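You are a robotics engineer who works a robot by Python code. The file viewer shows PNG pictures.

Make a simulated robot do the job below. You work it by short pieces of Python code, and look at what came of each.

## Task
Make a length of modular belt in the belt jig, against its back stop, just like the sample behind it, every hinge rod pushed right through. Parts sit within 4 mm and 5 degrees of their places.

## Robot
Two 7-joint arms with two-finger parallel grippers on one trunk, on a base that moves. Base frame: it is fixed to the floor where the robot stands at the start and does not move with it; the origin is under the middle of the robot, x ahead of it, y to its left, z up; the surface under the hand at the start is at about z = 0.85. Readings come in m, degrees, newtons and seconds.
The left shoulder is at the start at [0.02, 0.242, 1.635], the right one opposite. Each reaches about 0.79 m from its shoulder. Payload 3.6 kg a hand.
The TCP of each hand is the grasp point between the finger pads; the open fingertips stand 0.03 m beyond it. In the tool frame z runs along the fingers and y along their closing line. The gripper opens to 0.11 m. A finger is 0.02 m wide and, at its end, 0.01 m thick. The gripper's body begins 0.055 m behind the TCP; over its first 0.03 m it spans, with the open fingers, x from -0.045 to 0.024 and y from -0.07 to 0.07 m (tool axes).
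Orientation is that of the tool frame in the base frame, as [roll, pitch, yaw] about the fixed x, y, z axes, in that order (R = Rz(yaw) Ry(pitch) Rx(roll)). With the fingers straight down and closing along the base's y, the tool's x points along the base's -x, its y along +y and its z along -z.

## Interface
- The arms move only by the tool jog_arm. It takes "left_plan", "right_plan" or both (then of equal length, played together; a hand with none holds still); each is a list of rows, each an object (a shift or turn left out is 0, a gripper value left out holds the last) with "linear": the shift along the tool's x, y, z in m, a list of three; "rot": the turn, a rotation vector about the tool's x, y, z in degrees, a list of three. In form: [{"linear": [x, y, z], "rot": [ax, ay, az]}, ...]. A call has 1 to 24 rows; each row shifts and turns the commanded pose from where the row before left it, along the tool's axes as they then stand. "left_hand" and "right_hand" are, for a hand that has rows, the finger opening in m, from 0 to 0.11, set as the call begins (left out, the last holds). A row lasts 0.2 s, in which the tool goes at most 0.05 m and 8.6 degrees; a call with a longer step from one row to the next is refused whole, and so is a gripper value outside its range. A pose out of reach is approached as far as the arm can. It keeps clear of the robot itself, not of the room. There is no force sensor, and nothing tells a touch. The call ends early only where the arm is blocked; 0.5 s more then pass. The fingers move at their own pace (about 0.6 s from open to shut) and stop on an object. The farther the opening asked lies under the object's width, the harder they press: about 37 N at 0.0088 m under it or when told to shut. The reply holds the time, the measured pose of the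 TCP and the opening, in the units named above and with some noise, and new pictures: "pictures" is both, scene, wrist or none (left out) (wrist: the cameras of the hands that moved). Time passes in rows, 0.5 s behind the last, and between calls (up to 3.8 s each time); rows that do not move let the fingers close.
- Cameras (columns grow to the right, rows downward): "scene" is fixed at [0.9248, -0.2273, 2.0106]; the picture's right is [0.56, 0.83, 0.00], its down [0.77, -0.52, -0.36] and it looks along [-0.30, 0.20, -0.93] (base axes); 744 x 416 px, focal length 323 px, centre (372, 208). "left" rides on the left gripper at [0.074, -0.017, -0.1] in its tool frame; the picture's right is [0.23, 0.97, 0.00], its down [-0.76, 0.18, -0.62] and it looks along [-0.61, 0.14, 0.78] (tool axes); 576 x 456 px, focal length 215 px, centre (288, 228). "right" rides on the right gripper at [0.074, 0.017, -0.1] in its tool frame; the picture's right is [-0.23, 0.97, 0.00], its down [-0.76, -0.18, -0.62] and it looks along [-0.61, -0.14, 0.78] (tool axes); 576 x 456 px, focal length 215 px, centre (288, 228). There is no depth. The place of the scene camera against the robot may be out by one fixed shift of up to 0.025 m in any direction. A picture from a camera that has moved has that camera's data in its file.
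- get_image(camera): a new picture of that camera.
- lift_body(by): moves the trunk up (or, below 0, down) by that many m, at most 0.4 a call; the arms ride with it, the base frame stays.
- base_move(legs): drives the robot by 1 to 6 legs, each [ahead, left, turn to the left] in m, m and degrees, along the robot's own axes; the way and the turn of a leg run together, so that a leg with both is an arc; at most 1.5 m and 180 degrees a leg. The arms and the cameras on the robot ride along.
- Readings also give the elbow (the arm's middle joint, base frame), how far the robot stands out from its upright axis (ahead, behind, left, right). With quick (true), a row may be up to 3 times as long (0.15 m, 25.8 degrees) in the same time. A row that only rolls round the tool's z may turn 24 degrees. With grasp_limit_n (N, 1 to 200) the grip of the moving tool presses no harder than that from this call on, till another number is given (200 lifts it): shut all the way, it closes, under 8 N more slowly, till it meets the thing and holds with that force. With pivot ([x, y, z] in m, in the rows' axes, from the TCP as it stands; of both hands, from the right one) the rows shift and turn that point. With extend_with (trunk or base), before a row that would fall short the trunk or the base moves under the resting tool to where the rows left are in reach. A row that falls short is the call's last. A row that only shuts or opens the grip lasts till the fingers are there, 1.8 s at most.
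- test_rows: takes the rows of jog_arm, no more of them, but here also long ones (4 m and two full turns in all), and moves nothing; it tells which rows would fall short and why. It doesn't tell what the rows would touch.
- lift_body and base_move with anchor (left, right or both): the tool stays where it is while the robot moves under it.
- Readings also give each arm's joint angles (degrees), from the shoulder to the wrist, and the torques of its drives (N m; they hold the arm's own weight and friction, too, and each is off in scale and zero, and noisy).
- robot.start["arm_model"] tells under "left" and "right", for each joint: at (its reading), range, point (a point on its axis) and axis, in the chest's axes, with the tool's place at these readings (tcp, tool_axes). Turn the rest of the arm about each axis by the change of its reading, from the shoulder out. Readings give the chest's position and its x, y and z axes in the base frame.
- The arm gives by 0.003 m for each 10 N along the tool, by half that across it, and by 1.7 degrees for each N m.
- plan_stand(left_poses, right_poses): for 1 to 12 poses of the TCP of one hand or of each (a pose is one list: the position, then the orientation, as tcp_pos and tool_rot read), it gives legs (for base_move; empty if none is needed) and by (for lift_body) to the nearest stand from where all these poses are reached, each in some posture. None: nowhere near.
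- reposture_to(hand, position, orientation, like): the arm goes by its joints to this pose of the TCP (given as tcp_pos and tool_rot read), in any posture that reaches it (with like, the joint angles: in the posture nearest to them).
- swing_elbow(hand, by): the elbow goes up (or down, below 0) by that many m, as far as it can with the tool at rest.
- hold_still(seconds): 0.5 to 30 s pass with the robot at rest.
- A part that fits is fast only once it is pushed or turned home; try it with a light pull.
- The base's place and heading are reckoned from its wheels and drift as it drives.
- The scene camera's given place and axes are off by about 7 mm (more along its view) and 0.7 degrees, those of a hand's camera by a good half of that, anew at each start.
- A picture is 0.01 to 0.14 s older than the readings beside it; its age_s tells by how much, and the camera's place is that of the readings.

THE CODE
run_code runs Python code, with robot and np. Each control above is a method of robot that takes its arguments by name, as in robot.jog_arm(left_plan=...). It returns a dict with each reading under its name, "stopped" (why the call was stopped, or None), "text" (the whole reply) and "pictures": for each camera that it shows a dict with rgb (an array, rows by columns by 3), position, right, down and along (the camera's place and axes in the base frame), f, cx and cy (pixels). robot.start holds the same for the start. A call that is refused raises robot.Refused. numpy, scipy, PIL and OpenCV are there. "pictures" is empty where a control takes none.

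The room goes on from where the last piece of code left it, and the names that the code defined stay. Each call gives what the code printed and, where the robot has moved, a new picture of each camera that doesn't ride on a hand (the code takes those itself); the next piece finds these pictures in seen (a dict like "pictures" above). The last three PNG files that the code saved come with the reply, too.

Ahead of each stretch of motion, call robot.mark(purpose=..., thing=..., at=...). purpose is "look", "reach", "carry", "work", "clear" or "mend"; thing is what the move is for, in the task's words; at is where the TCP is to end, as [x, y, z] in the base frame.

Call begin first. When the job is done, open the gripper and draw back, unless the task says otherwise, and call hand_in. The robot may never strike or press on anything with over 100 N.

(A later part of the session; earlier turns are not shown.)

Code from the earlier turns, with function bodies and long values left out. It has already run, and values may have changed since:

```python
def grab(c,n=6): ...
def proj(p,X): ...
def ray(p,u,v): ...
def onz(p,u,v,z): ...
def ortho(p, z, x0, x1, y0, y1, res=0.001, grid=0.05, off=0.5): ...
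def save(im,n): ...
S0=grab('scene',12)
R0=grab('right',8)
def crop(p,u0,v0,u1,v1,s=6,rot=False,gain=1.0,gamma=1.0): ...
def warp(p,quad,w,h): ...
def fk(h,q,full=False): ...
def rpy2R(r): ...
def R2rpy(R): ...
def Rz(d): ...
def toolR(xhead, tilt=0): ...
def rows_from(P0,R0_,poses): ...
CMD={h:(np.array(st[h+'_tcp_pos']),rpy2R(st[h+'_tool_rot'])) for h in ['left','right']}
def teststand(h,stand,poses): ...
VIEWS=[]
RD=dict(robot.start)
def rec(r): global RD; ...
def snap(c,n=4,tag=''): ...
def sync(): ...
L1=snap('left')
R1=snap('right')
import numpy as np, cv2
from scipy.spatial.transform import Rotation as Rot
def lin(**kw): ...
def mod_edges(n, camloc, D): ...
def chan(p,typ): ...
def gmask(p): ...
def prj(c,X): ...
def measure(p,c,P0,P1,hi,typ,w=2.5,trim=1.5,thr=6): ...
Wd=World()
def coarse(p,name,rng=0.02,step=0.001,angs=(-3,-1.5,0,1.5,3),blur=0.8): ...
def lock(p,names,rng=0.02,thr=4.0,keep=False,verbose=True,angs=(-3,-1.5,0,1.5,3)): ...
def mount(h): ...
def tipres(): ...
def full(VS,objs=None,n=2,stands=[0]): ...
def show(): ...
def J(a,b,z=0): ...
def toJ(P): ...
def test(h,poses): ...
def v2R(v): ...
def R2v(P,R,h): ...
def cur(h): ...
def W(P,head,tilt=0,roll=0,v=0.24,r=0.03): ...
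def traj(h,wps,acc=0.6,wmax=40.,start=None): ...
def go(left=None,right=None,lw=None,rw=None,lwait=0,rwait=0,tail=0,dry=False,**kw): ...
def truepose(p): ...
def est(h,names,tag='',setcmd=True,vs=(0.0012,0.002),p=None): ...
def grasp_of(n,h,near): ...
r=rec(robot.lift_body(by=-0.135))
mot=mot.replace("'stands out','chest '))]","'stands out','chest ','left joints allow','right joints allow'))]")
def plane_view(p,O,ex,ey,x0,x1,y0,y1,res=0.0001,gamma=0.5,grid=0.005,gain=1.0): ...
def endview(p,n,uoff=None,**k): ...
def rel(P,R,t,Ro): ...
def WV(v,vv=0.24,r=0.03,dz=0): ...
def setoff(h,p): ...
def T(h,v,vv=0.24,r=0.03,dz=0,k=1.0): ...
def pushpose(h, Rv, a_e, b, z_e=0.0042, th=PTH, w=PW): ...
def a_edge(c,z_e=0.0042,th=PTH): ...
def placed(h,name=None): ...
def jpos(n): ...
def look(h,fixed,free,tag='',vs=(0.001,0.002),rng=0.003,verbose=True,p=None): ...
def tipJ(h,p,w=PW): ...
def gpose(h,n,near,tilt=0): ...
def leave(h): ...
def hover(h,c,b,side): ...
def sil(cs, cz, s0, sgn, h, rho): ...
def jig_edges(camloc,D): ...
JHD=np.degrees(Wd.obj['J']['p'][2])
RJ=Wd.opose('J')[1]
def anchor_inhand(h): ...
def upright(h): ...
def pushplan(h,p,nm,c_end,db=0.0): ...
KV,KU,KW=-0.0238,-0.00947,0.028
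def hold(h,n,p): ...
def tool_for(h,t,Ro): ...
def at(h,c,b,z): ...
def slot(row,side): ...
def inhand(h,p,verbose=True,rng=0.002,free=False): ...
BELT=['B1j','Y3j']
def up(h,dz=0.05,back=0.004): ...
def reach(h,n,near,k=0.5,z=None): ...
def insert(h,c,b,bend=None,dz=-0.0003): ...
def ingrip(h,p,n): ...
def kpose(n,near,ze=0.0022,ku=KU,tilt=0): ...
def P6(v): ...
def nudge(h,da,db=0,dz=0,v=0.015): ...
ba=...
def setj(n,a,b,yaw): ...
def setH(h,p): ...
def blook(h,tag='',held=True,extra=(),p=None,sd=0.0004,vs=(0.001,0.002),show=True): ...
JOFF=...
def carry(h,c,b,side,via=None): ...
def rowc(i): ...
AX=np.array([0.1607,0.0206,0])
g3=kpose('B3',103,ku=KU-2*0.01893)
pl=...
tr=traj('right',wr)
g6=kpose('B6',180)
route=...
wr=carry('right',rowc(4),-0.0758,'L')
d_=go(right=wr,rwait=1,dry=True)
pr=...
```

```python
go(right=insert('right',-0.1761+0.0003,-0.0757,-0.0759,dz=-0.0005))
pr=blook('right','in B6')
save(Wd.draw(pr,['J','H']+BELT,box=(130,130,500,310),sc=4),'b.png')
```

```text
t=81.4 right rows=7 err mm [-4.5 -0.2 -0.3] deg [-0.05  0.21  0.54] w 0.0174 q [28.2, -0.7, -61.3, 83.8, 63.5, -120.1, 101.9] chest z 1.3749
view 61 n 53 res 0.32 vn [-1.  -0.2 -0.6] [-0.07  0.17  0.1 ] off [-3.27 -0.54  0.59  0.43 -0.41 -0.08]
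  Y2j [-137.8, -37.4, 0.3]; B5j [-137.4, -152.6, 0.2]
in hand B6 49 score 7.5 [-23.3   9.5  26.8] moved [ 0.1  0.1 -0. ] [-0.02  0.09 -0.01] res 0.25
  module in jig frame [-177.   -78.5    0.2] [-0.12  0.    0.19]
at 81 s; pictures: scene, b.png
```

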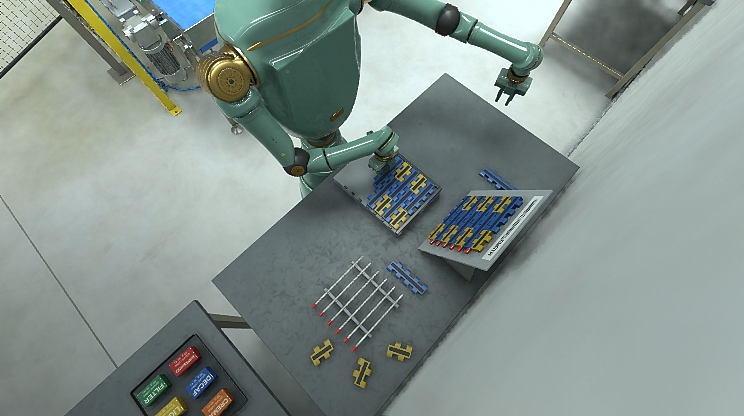

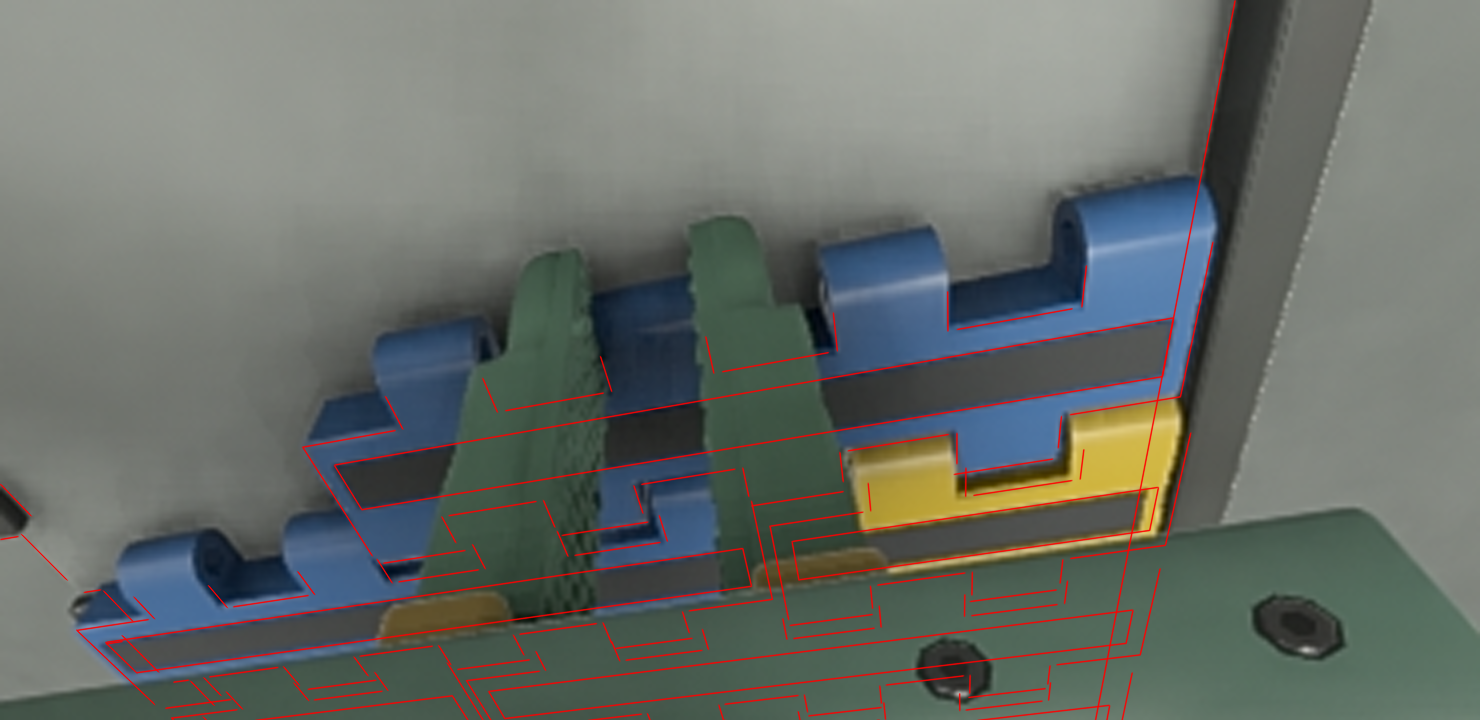

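```python
setj('Y2j',-137.8,-39.6,0.3); blook('right',p=pr,sd=0.0008)
go(right=nudge('right',0.0011,0.0019,-0.0001))
pr=blook('right','in B6 2')
save(Wd.draw(pr,['J','H']+BELT,box=(130,130,500,310),sc=4),'b.png')
```

```text
view 61 n 55 res 0.29 vn [-0.9 -0.2 -0.6] [-0.07  0.15  0.09] off [-3.18 -0.54  0.65  0.42 -0.38 -0.08]
  Y2j [-137.6, -39.4, 0.4]; B5j [-137.2, -153.8, 0.3]
in hand B6 49 score 7.6 [-23.3   9.5  26.8] moved [ 0. -0. -0.] [-0.02  0.05 -0.01] res 0.24
  module in jig frame [-176.9  -78.6    0.2] [-0.1   0.03  0.2 ]
t=81.9 right rows=1 err mm [-4.  -0.4  0.3] deg [0.05 0.24 0.54] w 0.0174 q [28.3, -1.0, -61.3, 83.3, 63.5, -119.9, 101.7] chest z 1.3756
view 62 n 56 res 0.29 vn [ 0.8 -1.6 -0.6] [-0.08  0.02  0.03] off [-2.88 -1.64  0.67  0.44 -0.39 -0.08]
  Y2j [-137.7, -39.4, 0.5]; B5j [-137.2, -153.9, 0.3]
in hand B6 49 score 7.4 [-23.2   9.4  26.8] moved [ 0.  -0.1 -0. ] [-0.02  0.1  -0.02] res 0.26
  module in jig frame [-175.8  -77.9    0.2] [-0.08  0.14  0.24]
at 82 s; pictures: scene, b.png
```

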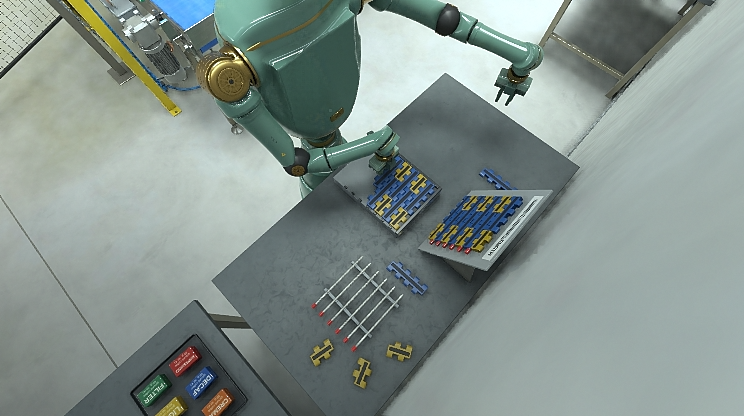

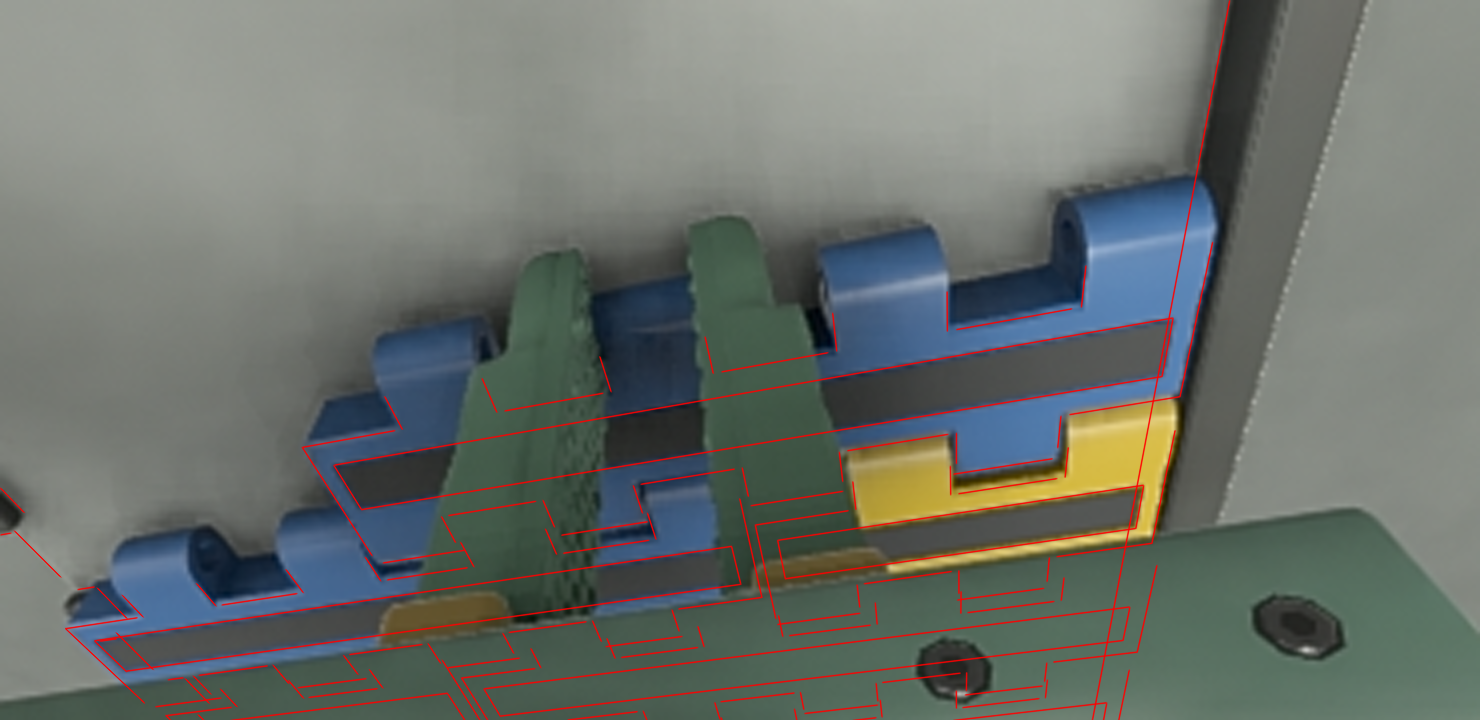

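```python
go(right=nudge('right',0.0,0.0019,0.0))
pr=blook('right','in B6 3',sd=0.0006)
save(Wd.draw(pr,['J','H']+BELT,box=(130,130,500,310),sc=4),'b.png')
```

```text
t=82.3 right rows=1 err mm [-3.5 -1.3  0.2] deg [0.12 0.36 0.24] w 0.0174 q [28.4, -1.3, -61.3, 82.9, 63.2, -119.8, 101.9] chest z 1.3755
view 63 n 55 res 0.3 vn [ 0.1 -1.8 -0. ] [-0.14  0.03  0.07] off [-2.31 -1.38  0.64  0.19 -0.33 -0.04]
  Y2j [-137.5, -39.3, 0.3]; B5j [-137.2, -154.0, 0.1]
in hand B6 49 score 7.6 [-23.2   9.4  26.8] moved [-0. -0. -0.] [-0.01 -0.02 -0.01] res 0.24
  module in jig frame [-175.1  -76.     0.2] [-0.11  0.06 -0.  ]
at 82 s; pictures: scene, b.png
```

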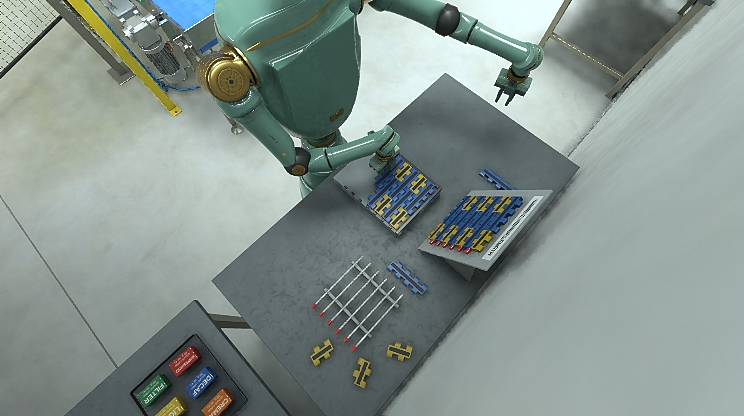

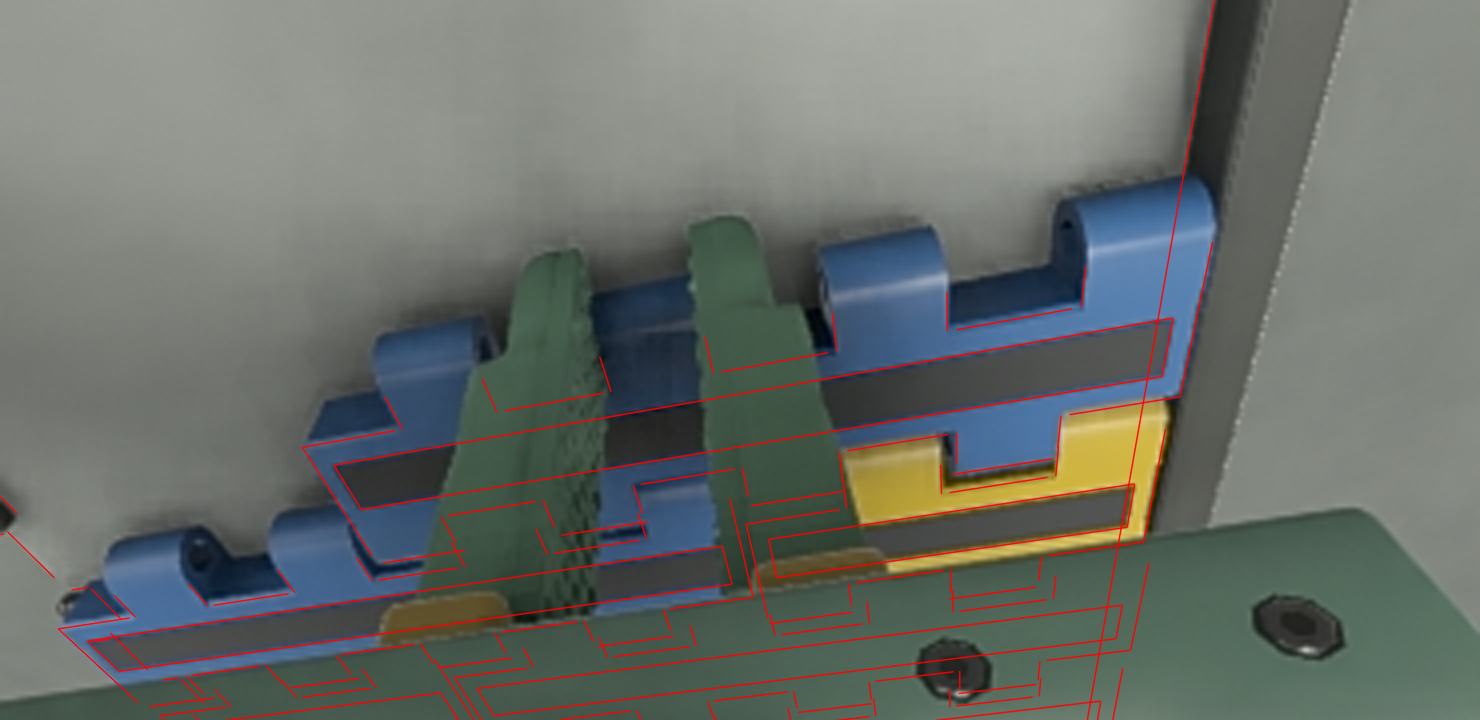

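```python
placed('right'); BELT.append('B6j')
def circles(p,L,sc=2,ax=AX):
    im=crop(p,0,0,p['rgb'].shape[1],p['rgb'].shape[0] if p['cam']=='scene' else 340,sc).copy(); c=Wd.campose(p)
    for z,r in L:
        t=np.linspace(0,2*np.pi,200); uv,d=prj(c,np.c_[ax[0]+r*np.cos(t),ax[1]+r*np.sin(t),0*t+z])
        ok=(d>0.02)&(np.abs(uv).max(1)<2000)
        for i in range(199):
            if ok[i] and ok[i+1]: cv2.line(im,tuple((uv[i]*sc).astype(int).tolist()),tuple((uv[i+1]*sc).astype(int).tolist()),(255,0,0),1)
        vis=np.nonzero(ok&(uv[:,0]>10)&(uv[:,0]<530)&(uv[:,1]>10)&(uv[:,1]<300))[0]
        if len(vis): cv2.putText(im,f'{z},{r}',tuple((uv[vis[len(vis)//2]]*sc).astype(int).tolist()),0,0.5,(255,0,255),1)
    return im
Lc=[(0.05,0.2),(0.05,0.27),(0.15,0.2),(0.75,0.09),(0.95,0.1),(1.04,0.145)]
save(np.vstack([circles(VIEWS[50],Lc),circles(VIEWS[42],Lc)]),'a.png')
save(np.vstack([circles(VIEWS[14],Lc),circles(VIEWS[11],Lc)]),'b.png')
print('leg',toJ(onz(Wd.pic(R0),468/2,258/2,0)),toJ(onz(Wd.pic(R0),412/2,282/2,0)))
print('left leg',toJ(onz(Wd.pic(VIEWS[37]),997/3,285/3,0)))
q=Wd.pic(VIEWS[14]); print('table corner',toJ(onz(q,400/3,190/3,0.854)),toJ(onz(q,1700/3,115/3,0.854)))
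```

```text
leg [-0.30609942 -0.74926792 -0.89350118] [-0.3219179  -0.92759482 -0.89350118]
left leg [-0.31124819  0.44275967 -0.89350118]
table corner [-0.35316225 -0.80039685 -0.03950118] [-0.35312216 -0.53592008 -0.03950118]
at 82 s; pictures: a.png, b.png
```

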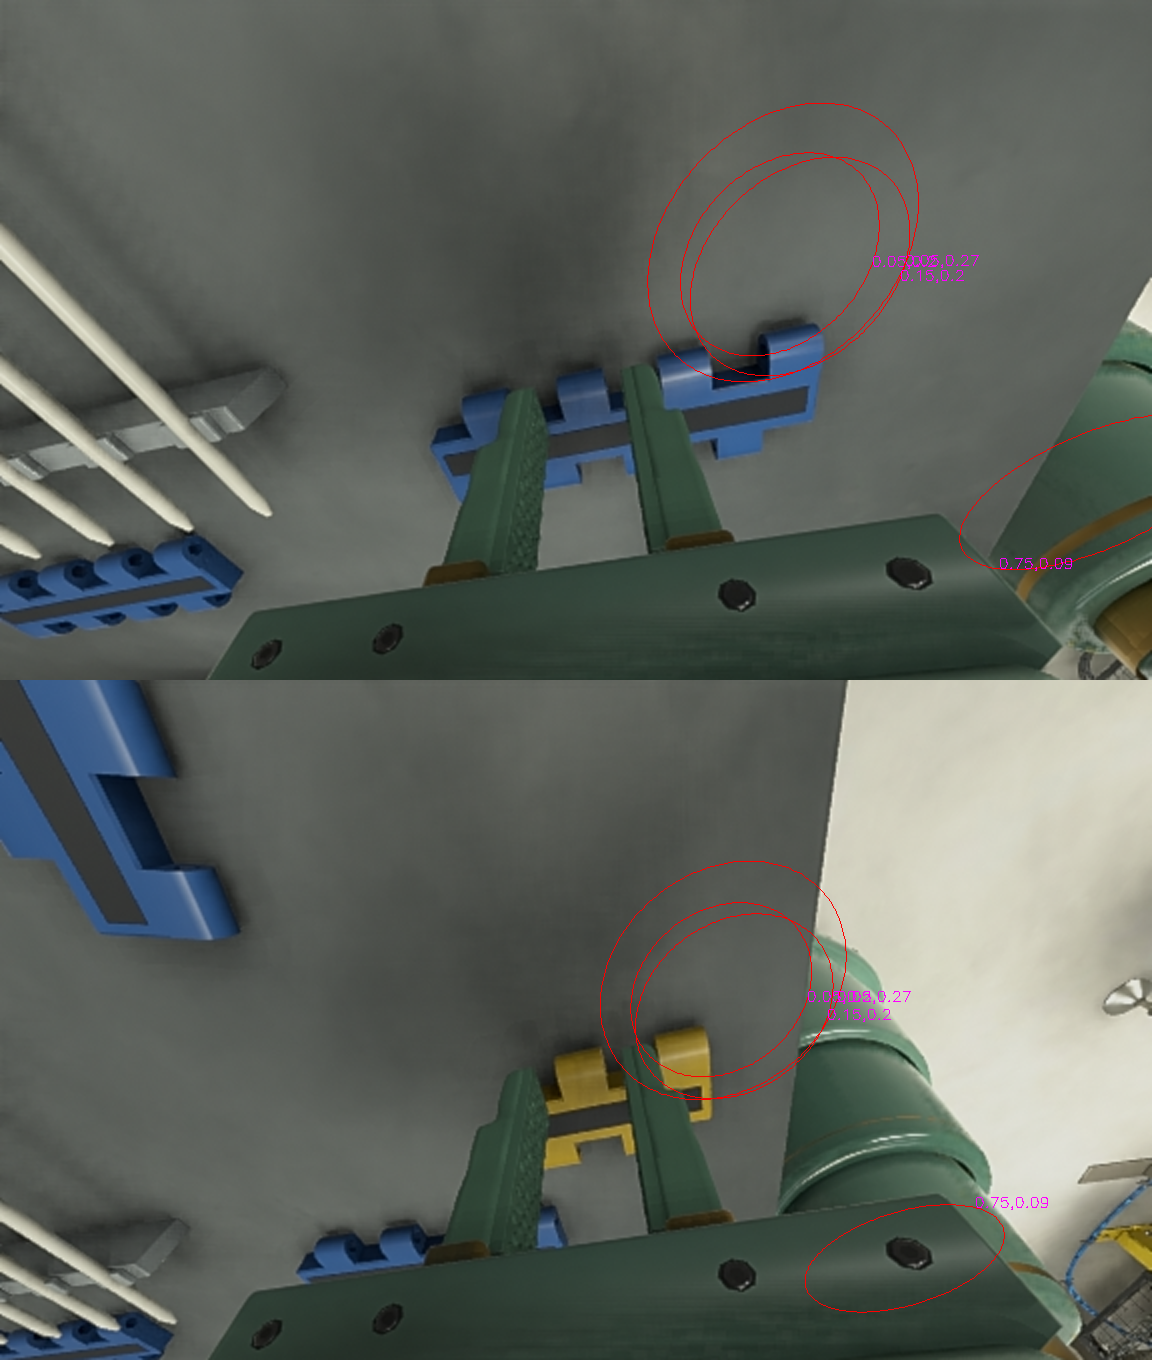

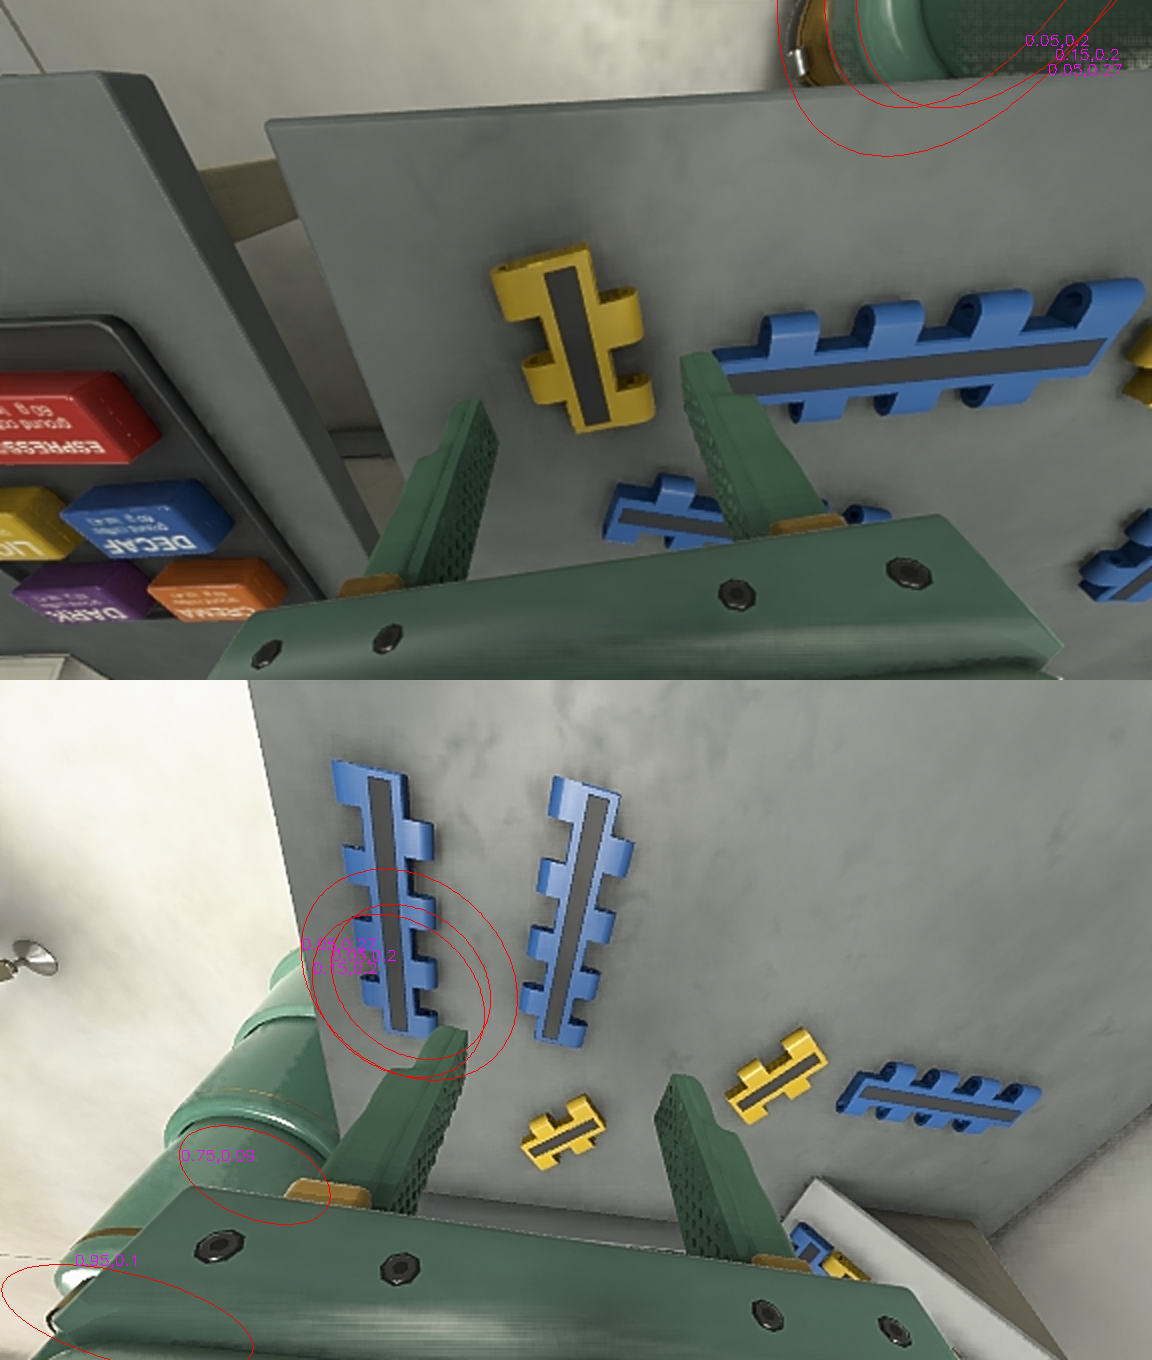

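```python
def bow(z): return 1.8*(max(0,1.6-z)/0.225)**2
def chestT(ax,hd,z):
    b=bow(z); R=Rz(hd)@Rot.from_euler('y',b,degrees=True).as_matrix()
    return np.array([ax[0],ax[1],z])+Rz(hd)@np.array([0.32*np.sin(np.radians(b)),0,0]),R
def vtest(h,sd,route):
    C,Rc=chestT(J(sd[0],sd[1]),JHD+sd[2],sd[3]); x,y,hd=RD['robot x, y, heading']; C0,R0c=chestT((x,y),hd,RD['chest position'][2])
    Q=R0c@Rc.T
    return test(h,[(Q@(v[:3]-C)+C0,Q@v2R(v)) for v in route])
def Hv(row,b,dz=0,da=0,ku=KU): return np.array([*J(rowc(row)+KV+da,b+ku,0.027+dz),JHD+180,0,0])
U=lambda v,dz: np.array(v)+[0,0,dz,0,0,0]
def leg_route(n,near,row,b): 
    g=kpose(n,near); return [U(g,0.08),g,U(g,0.08),Hv(row,b,0.041,-0.043),Hv(row,b,0.02,-0.02),Hv(row,b),Hv(row,b,0.05)]
for sd in [(-0.51,-0.42,60,1.275),(-0.51,-0.44,55,1.275)]:
    print(sd)
    for n,near,row,b in (('Y5',180,4,-0.19),('Y6',213,5,-0.038),('B7',284,5,-0.152),('B7',104,5,-0.152),('Y7',130,6,-0.19)):
        print(' ',n,near,vtest('right',sd,[Hv(4,-0.4,0.08,0.1)]+leg_route(n,near,row,b))[:330])
    print('  left',vtest('left',sd,[Hv(6,0.0,0.07,-0.15),Hv(6,-0.076,0.041,-0.043,KU-0.0379),Hv(6,-0.076,0,0,KU-0.0379),Hv(6,-0.076,0.05,0,KU-0.0379)])[:330])
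print('B3',vtest('left',(-0.529,-0.12,-18.3,1.275),[U(g3,0.04),g3,U(g3,0.08)]))
print(toJ(AX))
```

```text
(-0.51, -0.42, 60, 1.275)
  Y5 180 right hand would fall short: row 1, 2, 5 (row 1: joint 4 at its end (1 is at the shoulder); short by 0.114 m and 15.0 degrees; another posture of the arm reaches the last pose; with extend_with the robot looks for a place from which the rows are in reach)
  Y6 213 right hand would fall short: row 1, 2 (row 1: joint 4 at its end (1 is at the shoulder); short by 0.114 m and 15.0 degrees; another posture of the arm reaches the last pose; with extend_with the robot looks for a place from which the rows are in reach)
  B7 284 right hand would fall short: row 1, 2 (row 1: joint 4 at its end (1 is at the shoulder); short by 0.114 m and 15.0 degrees; another posture of the arm reaches the last pose; with extend_with the robot looks for a place from which the rows are in reach)
  B7 104 right hand would fall short: row 1, 2, 3, 5, 6, 7, 8 (row 1: joint 4 at its end (1 is at the shoulder); short by 0.114 m and 15.0 degrees; another posture of the arm reaches the last pose; with extend_with the robot looks for a place from which the rows are in reach)
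  Y7 130 right hand would fall short: row 1, 2, 5, 6, 7, 8 (row 1: joint 4 at its end (1 is at the shoulder); short by 0.114 m and 15.0 degrees; another posture of the arm reaches the last pose; with extend_with the robot looks for a place from which the rows are in reach)
  left left hand would fall short: row 2, 3, 4 (row 2: the arm would meet the other arm; short by 0.131 m and 0.0 degrees; another posture of the arm reaches the last pose; with extend_with the robot looks for a place from which the rows are in reach)
(-0.51, -0.44, 55, 1.275)
  Y5 180 every row is in reach
  Y6 213 every row is in reach
  B7 284 every row is in reach
  B7 104 right hand would fall short: row 2, 4, 5 (row 2: joint 3, 7 at its end (1 is at the shoulder); short by 0.015 m and 6.0 degrees; another posture of the arm reaches the last pose; with extend_with the robot looks for a place from which the rows are in reach)
  Y7 130 right hand would fall short: row 5, 6 (row 5: joint 3, 7 at its end (1 is at the shoulder); short by 0.207 m and 20.0 degrees; another posture of the arm reaches the last pose; with extend_with the robot looks for a place from which the rows are in reach)
  left left hand would fall short: row 2, 3, 4 (row 2: the arm would meet the other arm; short by 0.091 m and 0.0 degrees; another posture of the arm reaches the last pose; with extend_with the robot looks for a place from which the rows are in reach)
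B3 every row is in reach
[-0.52861437 -0.11974368 -0.89350118]
at 82 s; pictures: scene
```

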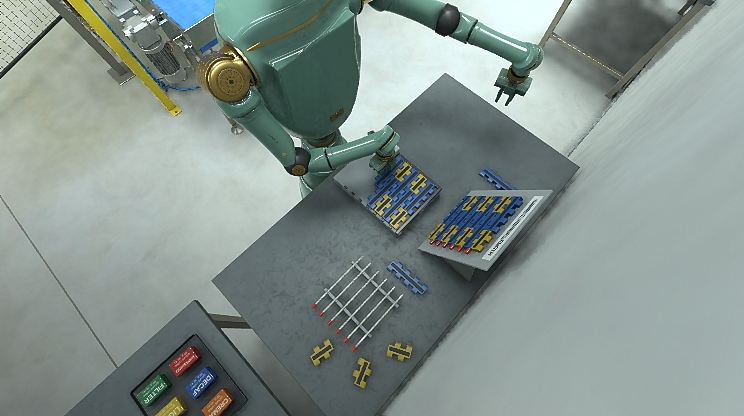

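```python
def tri(obs):
    A=np.zeros((3,3));b=np.zeros(3)
    for p,u,v in obs:
        q=Wd.pic(p); d=ray(q,u,v); d/=np.linalg.norm(d); M=np.eye(3)-np.outer(d,d); A+=M; b+=M@q['position']
    return np.linalg.solve(A,b)
def onplane(p,u,v,O,n):
    q=Wd.pic(p); d=ray(q,u,v); return q['position']+d*((O-q['position'])@n)/(d@n)
lr=tri([(S0,418,248.8),(L1,196,202.5),(R1,363.5,229)]); ll=tri([(S0,471,190.3),(L1,320,224),(R1,521.5,202)])
print(toJ(lr),toJ(ll),toJ(onplane(S0,486.5,270.5,lr,RJ[:,1])),toJ(onplane(S0,552.5,190,ll,RJ[:,1])))
# rod tips
v18=VIEWS[18]; v28=VIEWS[28]
tR1=np.array([(1232,266),(1276,411),(1316,552),(1355,675),(1391,784),(1420,882)])/10+[160,180]
tL1=np.array([(793,328),(863,537),(940,735),(1002,905),(1055,1055),(1104,1193)])/10+[0,100]
for a,b in zip(tR1,tL1): print('tip',np.round(toJ(tri([(R1,*a),(L1,*b)])),4))
hs=np.array([(495,983),(525,1016),(559,1050),(591,1084),(623,1119),(655,1155)])/4+[190,60]
zr=toJ(tri([(R1,*tR1[0]),(L1,*tL1[0])]))[2]
for u,v in hs: print('head',np.round(toJ(onz(Wd.pic(S0),u,v,Wd.Z['P']+zr)),4))
```

```text
[ 0.10090872 -0.20509948 -0.04636506] [ 0.09113293  0.10240839 -0.02931505] [ 0.28459427 -0.20509948  0.23799937] [0.27853503 0.10240839 0.2656142 ]
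tip [-0.0254 -0.372  -0.0065]
tip [ 0.011  -0.3719 -0.0055]
tip [ 0.0517 -0.3728 -0.0076]
tip [ 0.0895 -0.3724 -0.0071]
tip [ 0.1256 -0.3716 -0.0059]
tip [ 0.1634 -0.3721 -0.0067]
head [-0.0257 -0.6072 -0.0065]
head [ 0.0113 -0.6077 -0.0065]
head [ 0.0507 -0.6064 -0.0065]
head [ 0.0882 -0.6063 -0.0065]
head [ 0.1257 -0.6067 -0.0065]
head [ 0.1629 -0.6077 -0.0065]
at 82 s; pictures: none, as the robot has not moved
```

```python
def arc(p0,p1):
    # leg that takes the base from pose p0 to p1 (x,y,heading) as one arc
    d=Rz(-p0[2])[:2,:2]@(np.array(p1[:2])-p0[:2]); th=np.radians(p1[2]-p0[2])
    V=np.eye(2) if abs(th)<1e-6 else np.array([[np.sin(th),np.cos(th)-1],[1-np.cos(th),np.sin(th)]])/th
    return [*np.linalg.solve(V,d),np.degrees(th)]
def along(p0,leg,f):
    th=np.radians(leg[2])*f; V=np.eye(2) if abs(th)<1e-6 else np.array([[np.sin(th),np.cos(th)-1],[1-np.cos(th),np.sin(th)]])/th
    return np.array([*(np.array(p0[:2])+Rz(p0[2])[:2,:2]@V@(np.array(leg[:2])*f)),p0[2]+leg[2]*f])
p1b=np.array([AX[0],AX[1],12.7-18]); p2=np.array([*J(-0.51,-0.44)[:2],JHD+55]); leg=arc(p1b,p2); print(leg)
for f in np.linspace(0,1,6):
    q=along(p1b,leg,f); print(np.round(toJ([*q[:2],0])[:2],3),np.round(toJ(np.array([*q[:2],0])+Rz(q[2])@[0.27,-0.46,0])[:2],3),np.round(toJ(np.array([*q[:2],0])+Rz(q[2])@[0.36,0.24,0])[:2],3))
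park=np.array([*(AX+Rz(12.7)@[0.27,-0.46,0])[:2],1.08,135,0,0])
via=np.array([*J(-0.16,-0.35,0.14),170,0,0])
wr=up('right')+[WV(via,0.24,0.1),WV(park)]
d_=go(right=wr,rwait=1,dry=True); print(d_)
```

```text
[np.float64(-0.08913106762255932), np.float64(-0.3320034578360633), np.float64(73.29197717788333)]
[-0.529 -0.12 ] [-0.417 -0.641] [-0.111 -0.005]
[-0.559 -0.181] [-0.318 -0.658] [-0.184  0.035]
[-0.572 -0.249] [-0.219 -0.648] [-0.265  0.056]
[-0.568 -0.317] [-0.125 -0.615] [-0.348  0.055]
[-0.547 -0.382] [-0.043 -0.558] [-0.428  0.034]
[-0.51 -0.44] [ 0.022 -0.483] [-0.5   -0.007]
right (15 rows): every row is in reach
at 82 s; pictures: scene
```

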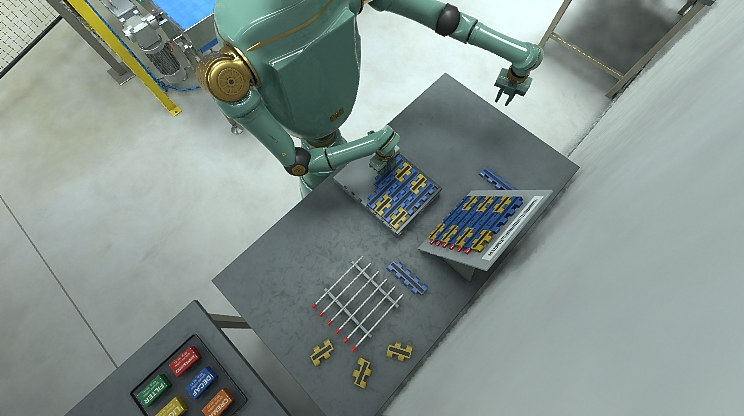

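```python
qs=Wd.pic(S0)
for nme,(u,v) in {'foot1':(236,130),'foot2':(269,105),'post':(176,112),'post2':(120,76),'beam':(312,42)}.items(): print(nme,np.round(toJ(onz(qs,u,v,0))[:2],2))
robot.mark(purpose='clear',thing='blue module of row 5',at=park[:3].tolist())
go(right=wr,rw=KW,rwait=1)
pr=blook('right','parked',held=False)
def carry_cmd(before,after):
    # the commanded poses ride with the base
    for h in CMD:
        P,R=CMD[h]; Q=Rz(after[2]-before[2]); CMD[h]=(np.array([*after[:2],0])+Q@(P-[*before[:2],0]),Q@R)
robot.mark(purpose='reach',thing='far long blue module on the left',at=g3[:3].tolist())
b4=list(RD['robot x, y, heading']); r=rec(robot.base_move(legs=[[0,0,-18]])); STAND=2; carry_cmd(b4,RD['robot x, y, heading']); print(r['text'])
for h in CMD: print(h,np.round(cur(h),4))
pl=snap('left',4,'turned'); save(Wd.draw(pl,['B3','J']),'a.png')
```

```text
foot1 [-1.5  -0.23]
foot2 [-1.5   0.08]
post [-1.95 -0.44]
post2 [-2.55 -0.55]
beam [-1.73  0.73]
t=86.2 right rows=15 err mm [-0.7 -1.3 -1.4] deg [0.14 0.14 0.4 ] w 0.028 q [-31.0, 66.1, 26.0, 122.4, 106.2, -114.0, 114.8] chest z 1.3739
Traceback (most recent call last):
  File "code63", line 6, in <module>
    pr=blook('right','parked',held=False)
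  File "code43", line 42, in blook
    Wd.measure(p,names,w=w); Wd.solve([p['id']],objs=free,iters=3,verbose=False,vs=vs)
                             ~~~~~~~~^^^^^^^^^^^^^^^^^^^^^^^^^^^^^^^^^^^^^^^^^^^^^^^^^
ValueError: need at least one array to concatenate
at 86 s; pictures: scene
```

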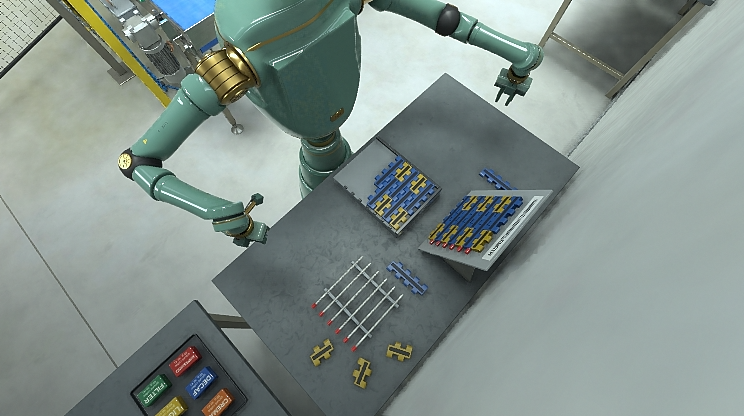

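```python
def carry_cmd(before,after):
    for h in CMD:
        P,R=CMD[h]; Q=Rz(after[2]-before[2]); CMD[h]=(np.array([*after[:2],0])+Q@(P-[*before[:2],0]),Q@R)
robot.mark(purpose='reach',thing='far long blue module on the left',at=g3[:3].tolist())
b4=list(RD['robot x, y, heading']); r=rec(robot.base_move(legs=[[0,0,-18]])); STAND=2; carry_cmd(b4,RD['robot x, y, heading']); print(r['text'])
for h in CMD: print(h,np.round(cur(h),4))
pl=snap('left',4,'turned'); save(Wd.draw(pl,['B3','J']),'a.png')
```

```text
time: 87.4
left_tcp_pos: [0.7012, 0.4925, 1.0192]
left_tool_rot: [-179.9, -0.2, 101.7]
left_width: 0.0282
left_joint angles: [44.5, 45.7, -25.2, 53.8, 85.6, -110.6, -46.5]
left_joint torques: [9.86, 10.1, 3.21, 3.12, -0.06, 0.04, -0.09]
left_elbow: [0.4155, 0.4488, 1.226]
right_tcp_pos: [0.3771, -0.4693, 1.0786]
right_tool_rot: [180.0, -0.2, 116.3]
right_width: 0.028
right_joint angles: [-30.9, 66.1, 25.9, 122.4, 106.2, -114.1, 114.9]
right_joint torques: [4.73, 10.66, 5.58, 2.19, -0.01, -0.1, -0.01]
right_elbow: [0.0913, -0.5094, 1.263]
trunk travel left (down, up): [-0.488, 0.275]
robot x, y, heading: [0.1595, 0.0178, -6.6]
stands out: [0.545, 0.303, 0.622, 0.605]
chest position: [0.1711, 0.0171, 1.3746]
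chest axes: [[0.9931, -0.1129, -0.032], [0.113, 0.9936, 0.0006], [0.0317, -0.0043, 0.9995]]
left [  0.7016   0.4928   1.0215 101.9393   0.       0.    ]
right [  0.3788  -0.4657   1.08   116.       0.       0.    ]
at 87 s; pictures: scene, a.png
```

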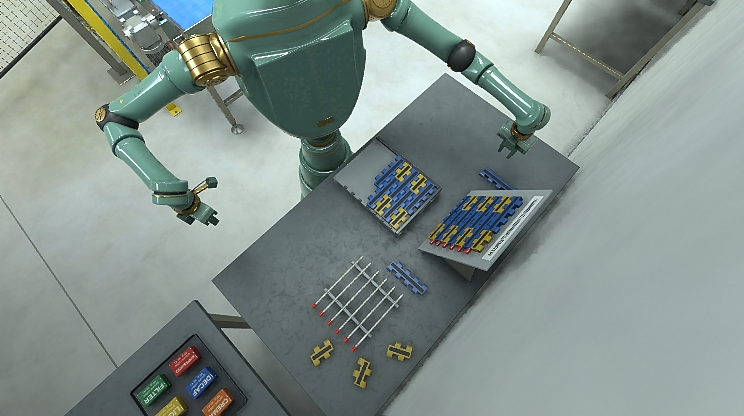

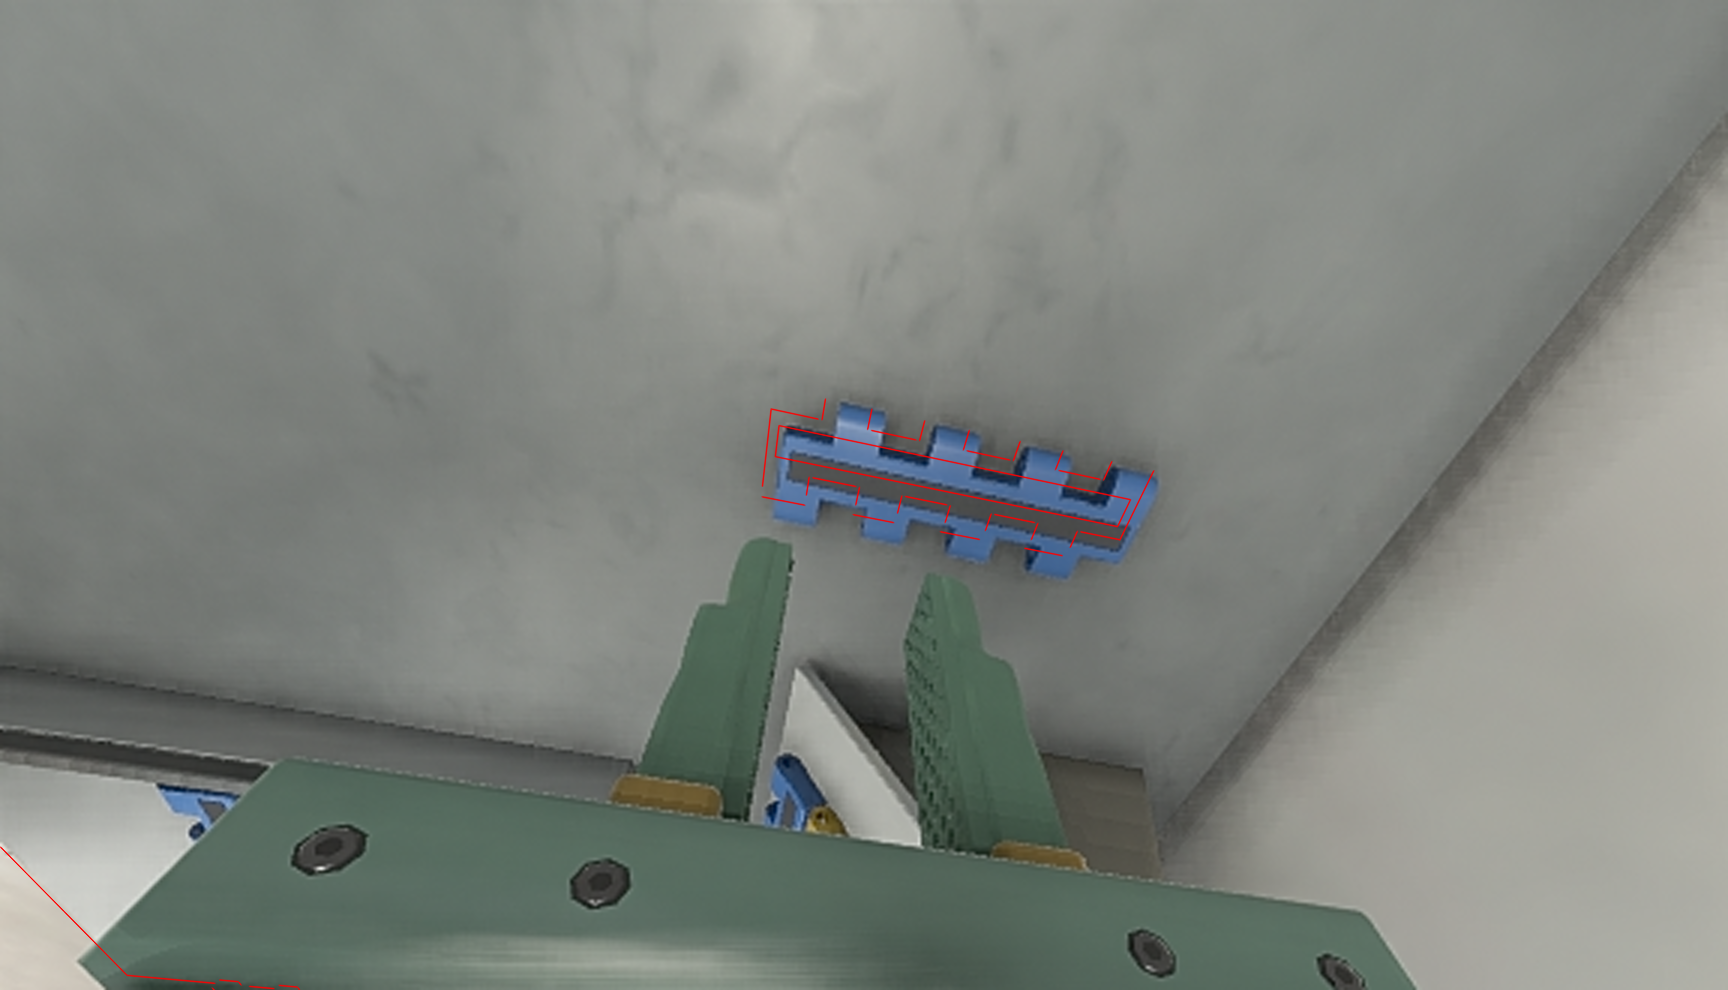

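```python
C0=np.array([0.5,0.1,0])
def toW(P,R,k=None):
    o=Wd.stand.get(STAND if k is None else k)
    if o is None: return np.asarray(P,float),R
    Q=Rz(np.degrees(o[2])); return Q@(np.asarray(P)-C0)+C0+[o[0],o[1],0],Q@R
def fromW(P,R,k=None):
    o=Wd.stand.get(STAND if k is None else k)
    if o is None: return np.asarray(P,float),R
    Q=Rz(np.degrees(o[2])); return Q.T@(np.asarray(P)-C0-[o[0],o[1],0])+C0,Q.T@R
mot=mot.replace("for h in tr: CMD[h]=(np.array(RD[h+'_tcp_pos']),rpy2R(RD[h+'_tool_rot']))","for h in tr: CMD[h]=toW(RD[h+'_tcp_pos'],rpy2R(RD[h+'_tool_rot']))")
mot=mot.replace("e=np.array(RD[h+'_tcp_pos'])-CMD[h][0]; er=np.degrees(Rot.from_matrix(rpy2R(RD[h+'_tool_rot'])@CMD[h][1].T).as_rotvec())","Pw,Rw=toW(RD[h+'_tcp_pos'],rpy2R(RD[h+'_tool_rot'])); e=Pw-CMD[h][0]; er=np.degrees(Rot.from_matrix(Rw@CMD[h][1].T).as_rotvec())")
exec(mot)
def register(p,name,names,rng=0.03,views=None):
    # first guess of the stand's offset from one part, then a fit on all
    old=Wd.stand.get(STAND,np.zeros(3)).copy(); raw={h:fromW(*CMD[h]) for h in CMD}
    if name:
        b=coarse(p,name,rng,0.001,angs=np.arange(-3,3.1,0.5)); print('coarse',np.round(b,4))
        t=Wd.opose(name)[0]; Q=Rz(-np.degrees(b[3])); 
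        c0w=C0+[old[0],old[1],0]; new=Q@(c0w-(t+[b[1],b[2],0]))+t
        Wd.stand[STAND]=np.array([new[0]-C0[0],new[1]-C0[1],old[2]-b[3]])
    views=views or [(p,names)]
    for w in (4,3,2):
        for q,nn in views: Wd.measure(q,nn,w=w)
        Wd.solve([q['id'] for q,nn in views],stands=[STAND],iters=3,verbose=(w==2))
    for h in CMD: CMD[h]=toW(*raw[h])
    print('stand',np.round(Wd.stand[STAND]*[1000,1000,57.3],2))
ba=ba.replace("for i in range(3): par.append((s.stand[k],i,0,0.01,","for i in range(3): par.append((s.stand[k],i,0,0.03,"); exec(ba); Wd.__class__=World
register(pl,'B3',['B3']); print(np.round(setoff('left',pl),4)); ingrip('left',pl,'B3')
z0=RD['chest position'][2]; r=rec(robot.lift_body(by=-0.1)); print(r['text'])
for h in CMD: CMD[h]=(CMD[h][0]+[0,0,-0.1],CMD[h][1])
pl=look('left',['B3'],[],'pre B3'); ingrip('left',pl,'B3'); save(Wd.draw(pl,['B3','J']),'a.png')
```

```text
coarse [14.6807  0.007  -0.008  -0.0262]
n 54 med 0.054 {65: 0.05}
stand [-1.35  4.21  0.94]
[-0.0015 -0.002  -0.0018 -0.2218 -0.3005  0.1224]
  module in tool frame [-21.4  49.4 165.1] [ 0.12  0.3  -0.29]
time: 89.2
left_tcp_pos: [0.7013, 0.4933, 0.9214]
left_tool_rot: [-179.8, -0.1, 101.8]
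left_width: 0.0282
left_joint angles: [42.8, 49.0, -24.6, 60.3, 89.0, -111.3, -43.5]
left_joint torques: [9.35, 9.72, 3.83, 2.91, -0.1, 0.12, -0.2]
left_elbow: [0.4135, 0.4642, 1.1229]
right_tcp_pos: [0.3782, -0.4669, 0.9786]
right_tool_rot: [-179.9, -0.2, 116.3]
right_width: 0.028
right_joint angles: [-46.9, 70.9, 38.2, 125.2, 104.0, -102.7, 111.6]
right_joint torques: [4.28, 8.65, 5.52, 1.4, -0.06, -0.09, -0.05]
right_elbow: [0.0959, -0.5193, 1.2019]
trunk travel left (down, up): [-0.388, 0.375]
robot x, y, heading: [0.1595, 0.0178, -6.5]
stands out: [0.544, 0.303, 0.623, 0.613]
chest position: [0.1882, 0.0155, 1.2753]
chest axes: [[0.9905, -0.1118, -0.0796], [0.1121, 0.9937, 0.0001], [0.0791, -0.009, 0.9968]]
view 66 n 45 vn [-1.1 -0.   0.1] [-0.    0.01 -0.03] off [-1.99 -0.04 -1.46 -0.19 -0.17  0.17]
  module in tool frame [-22.7  49.2  65.5] [ 0.17  0.17 -0.25]
at 89 s; pictures: scene, a.png
```

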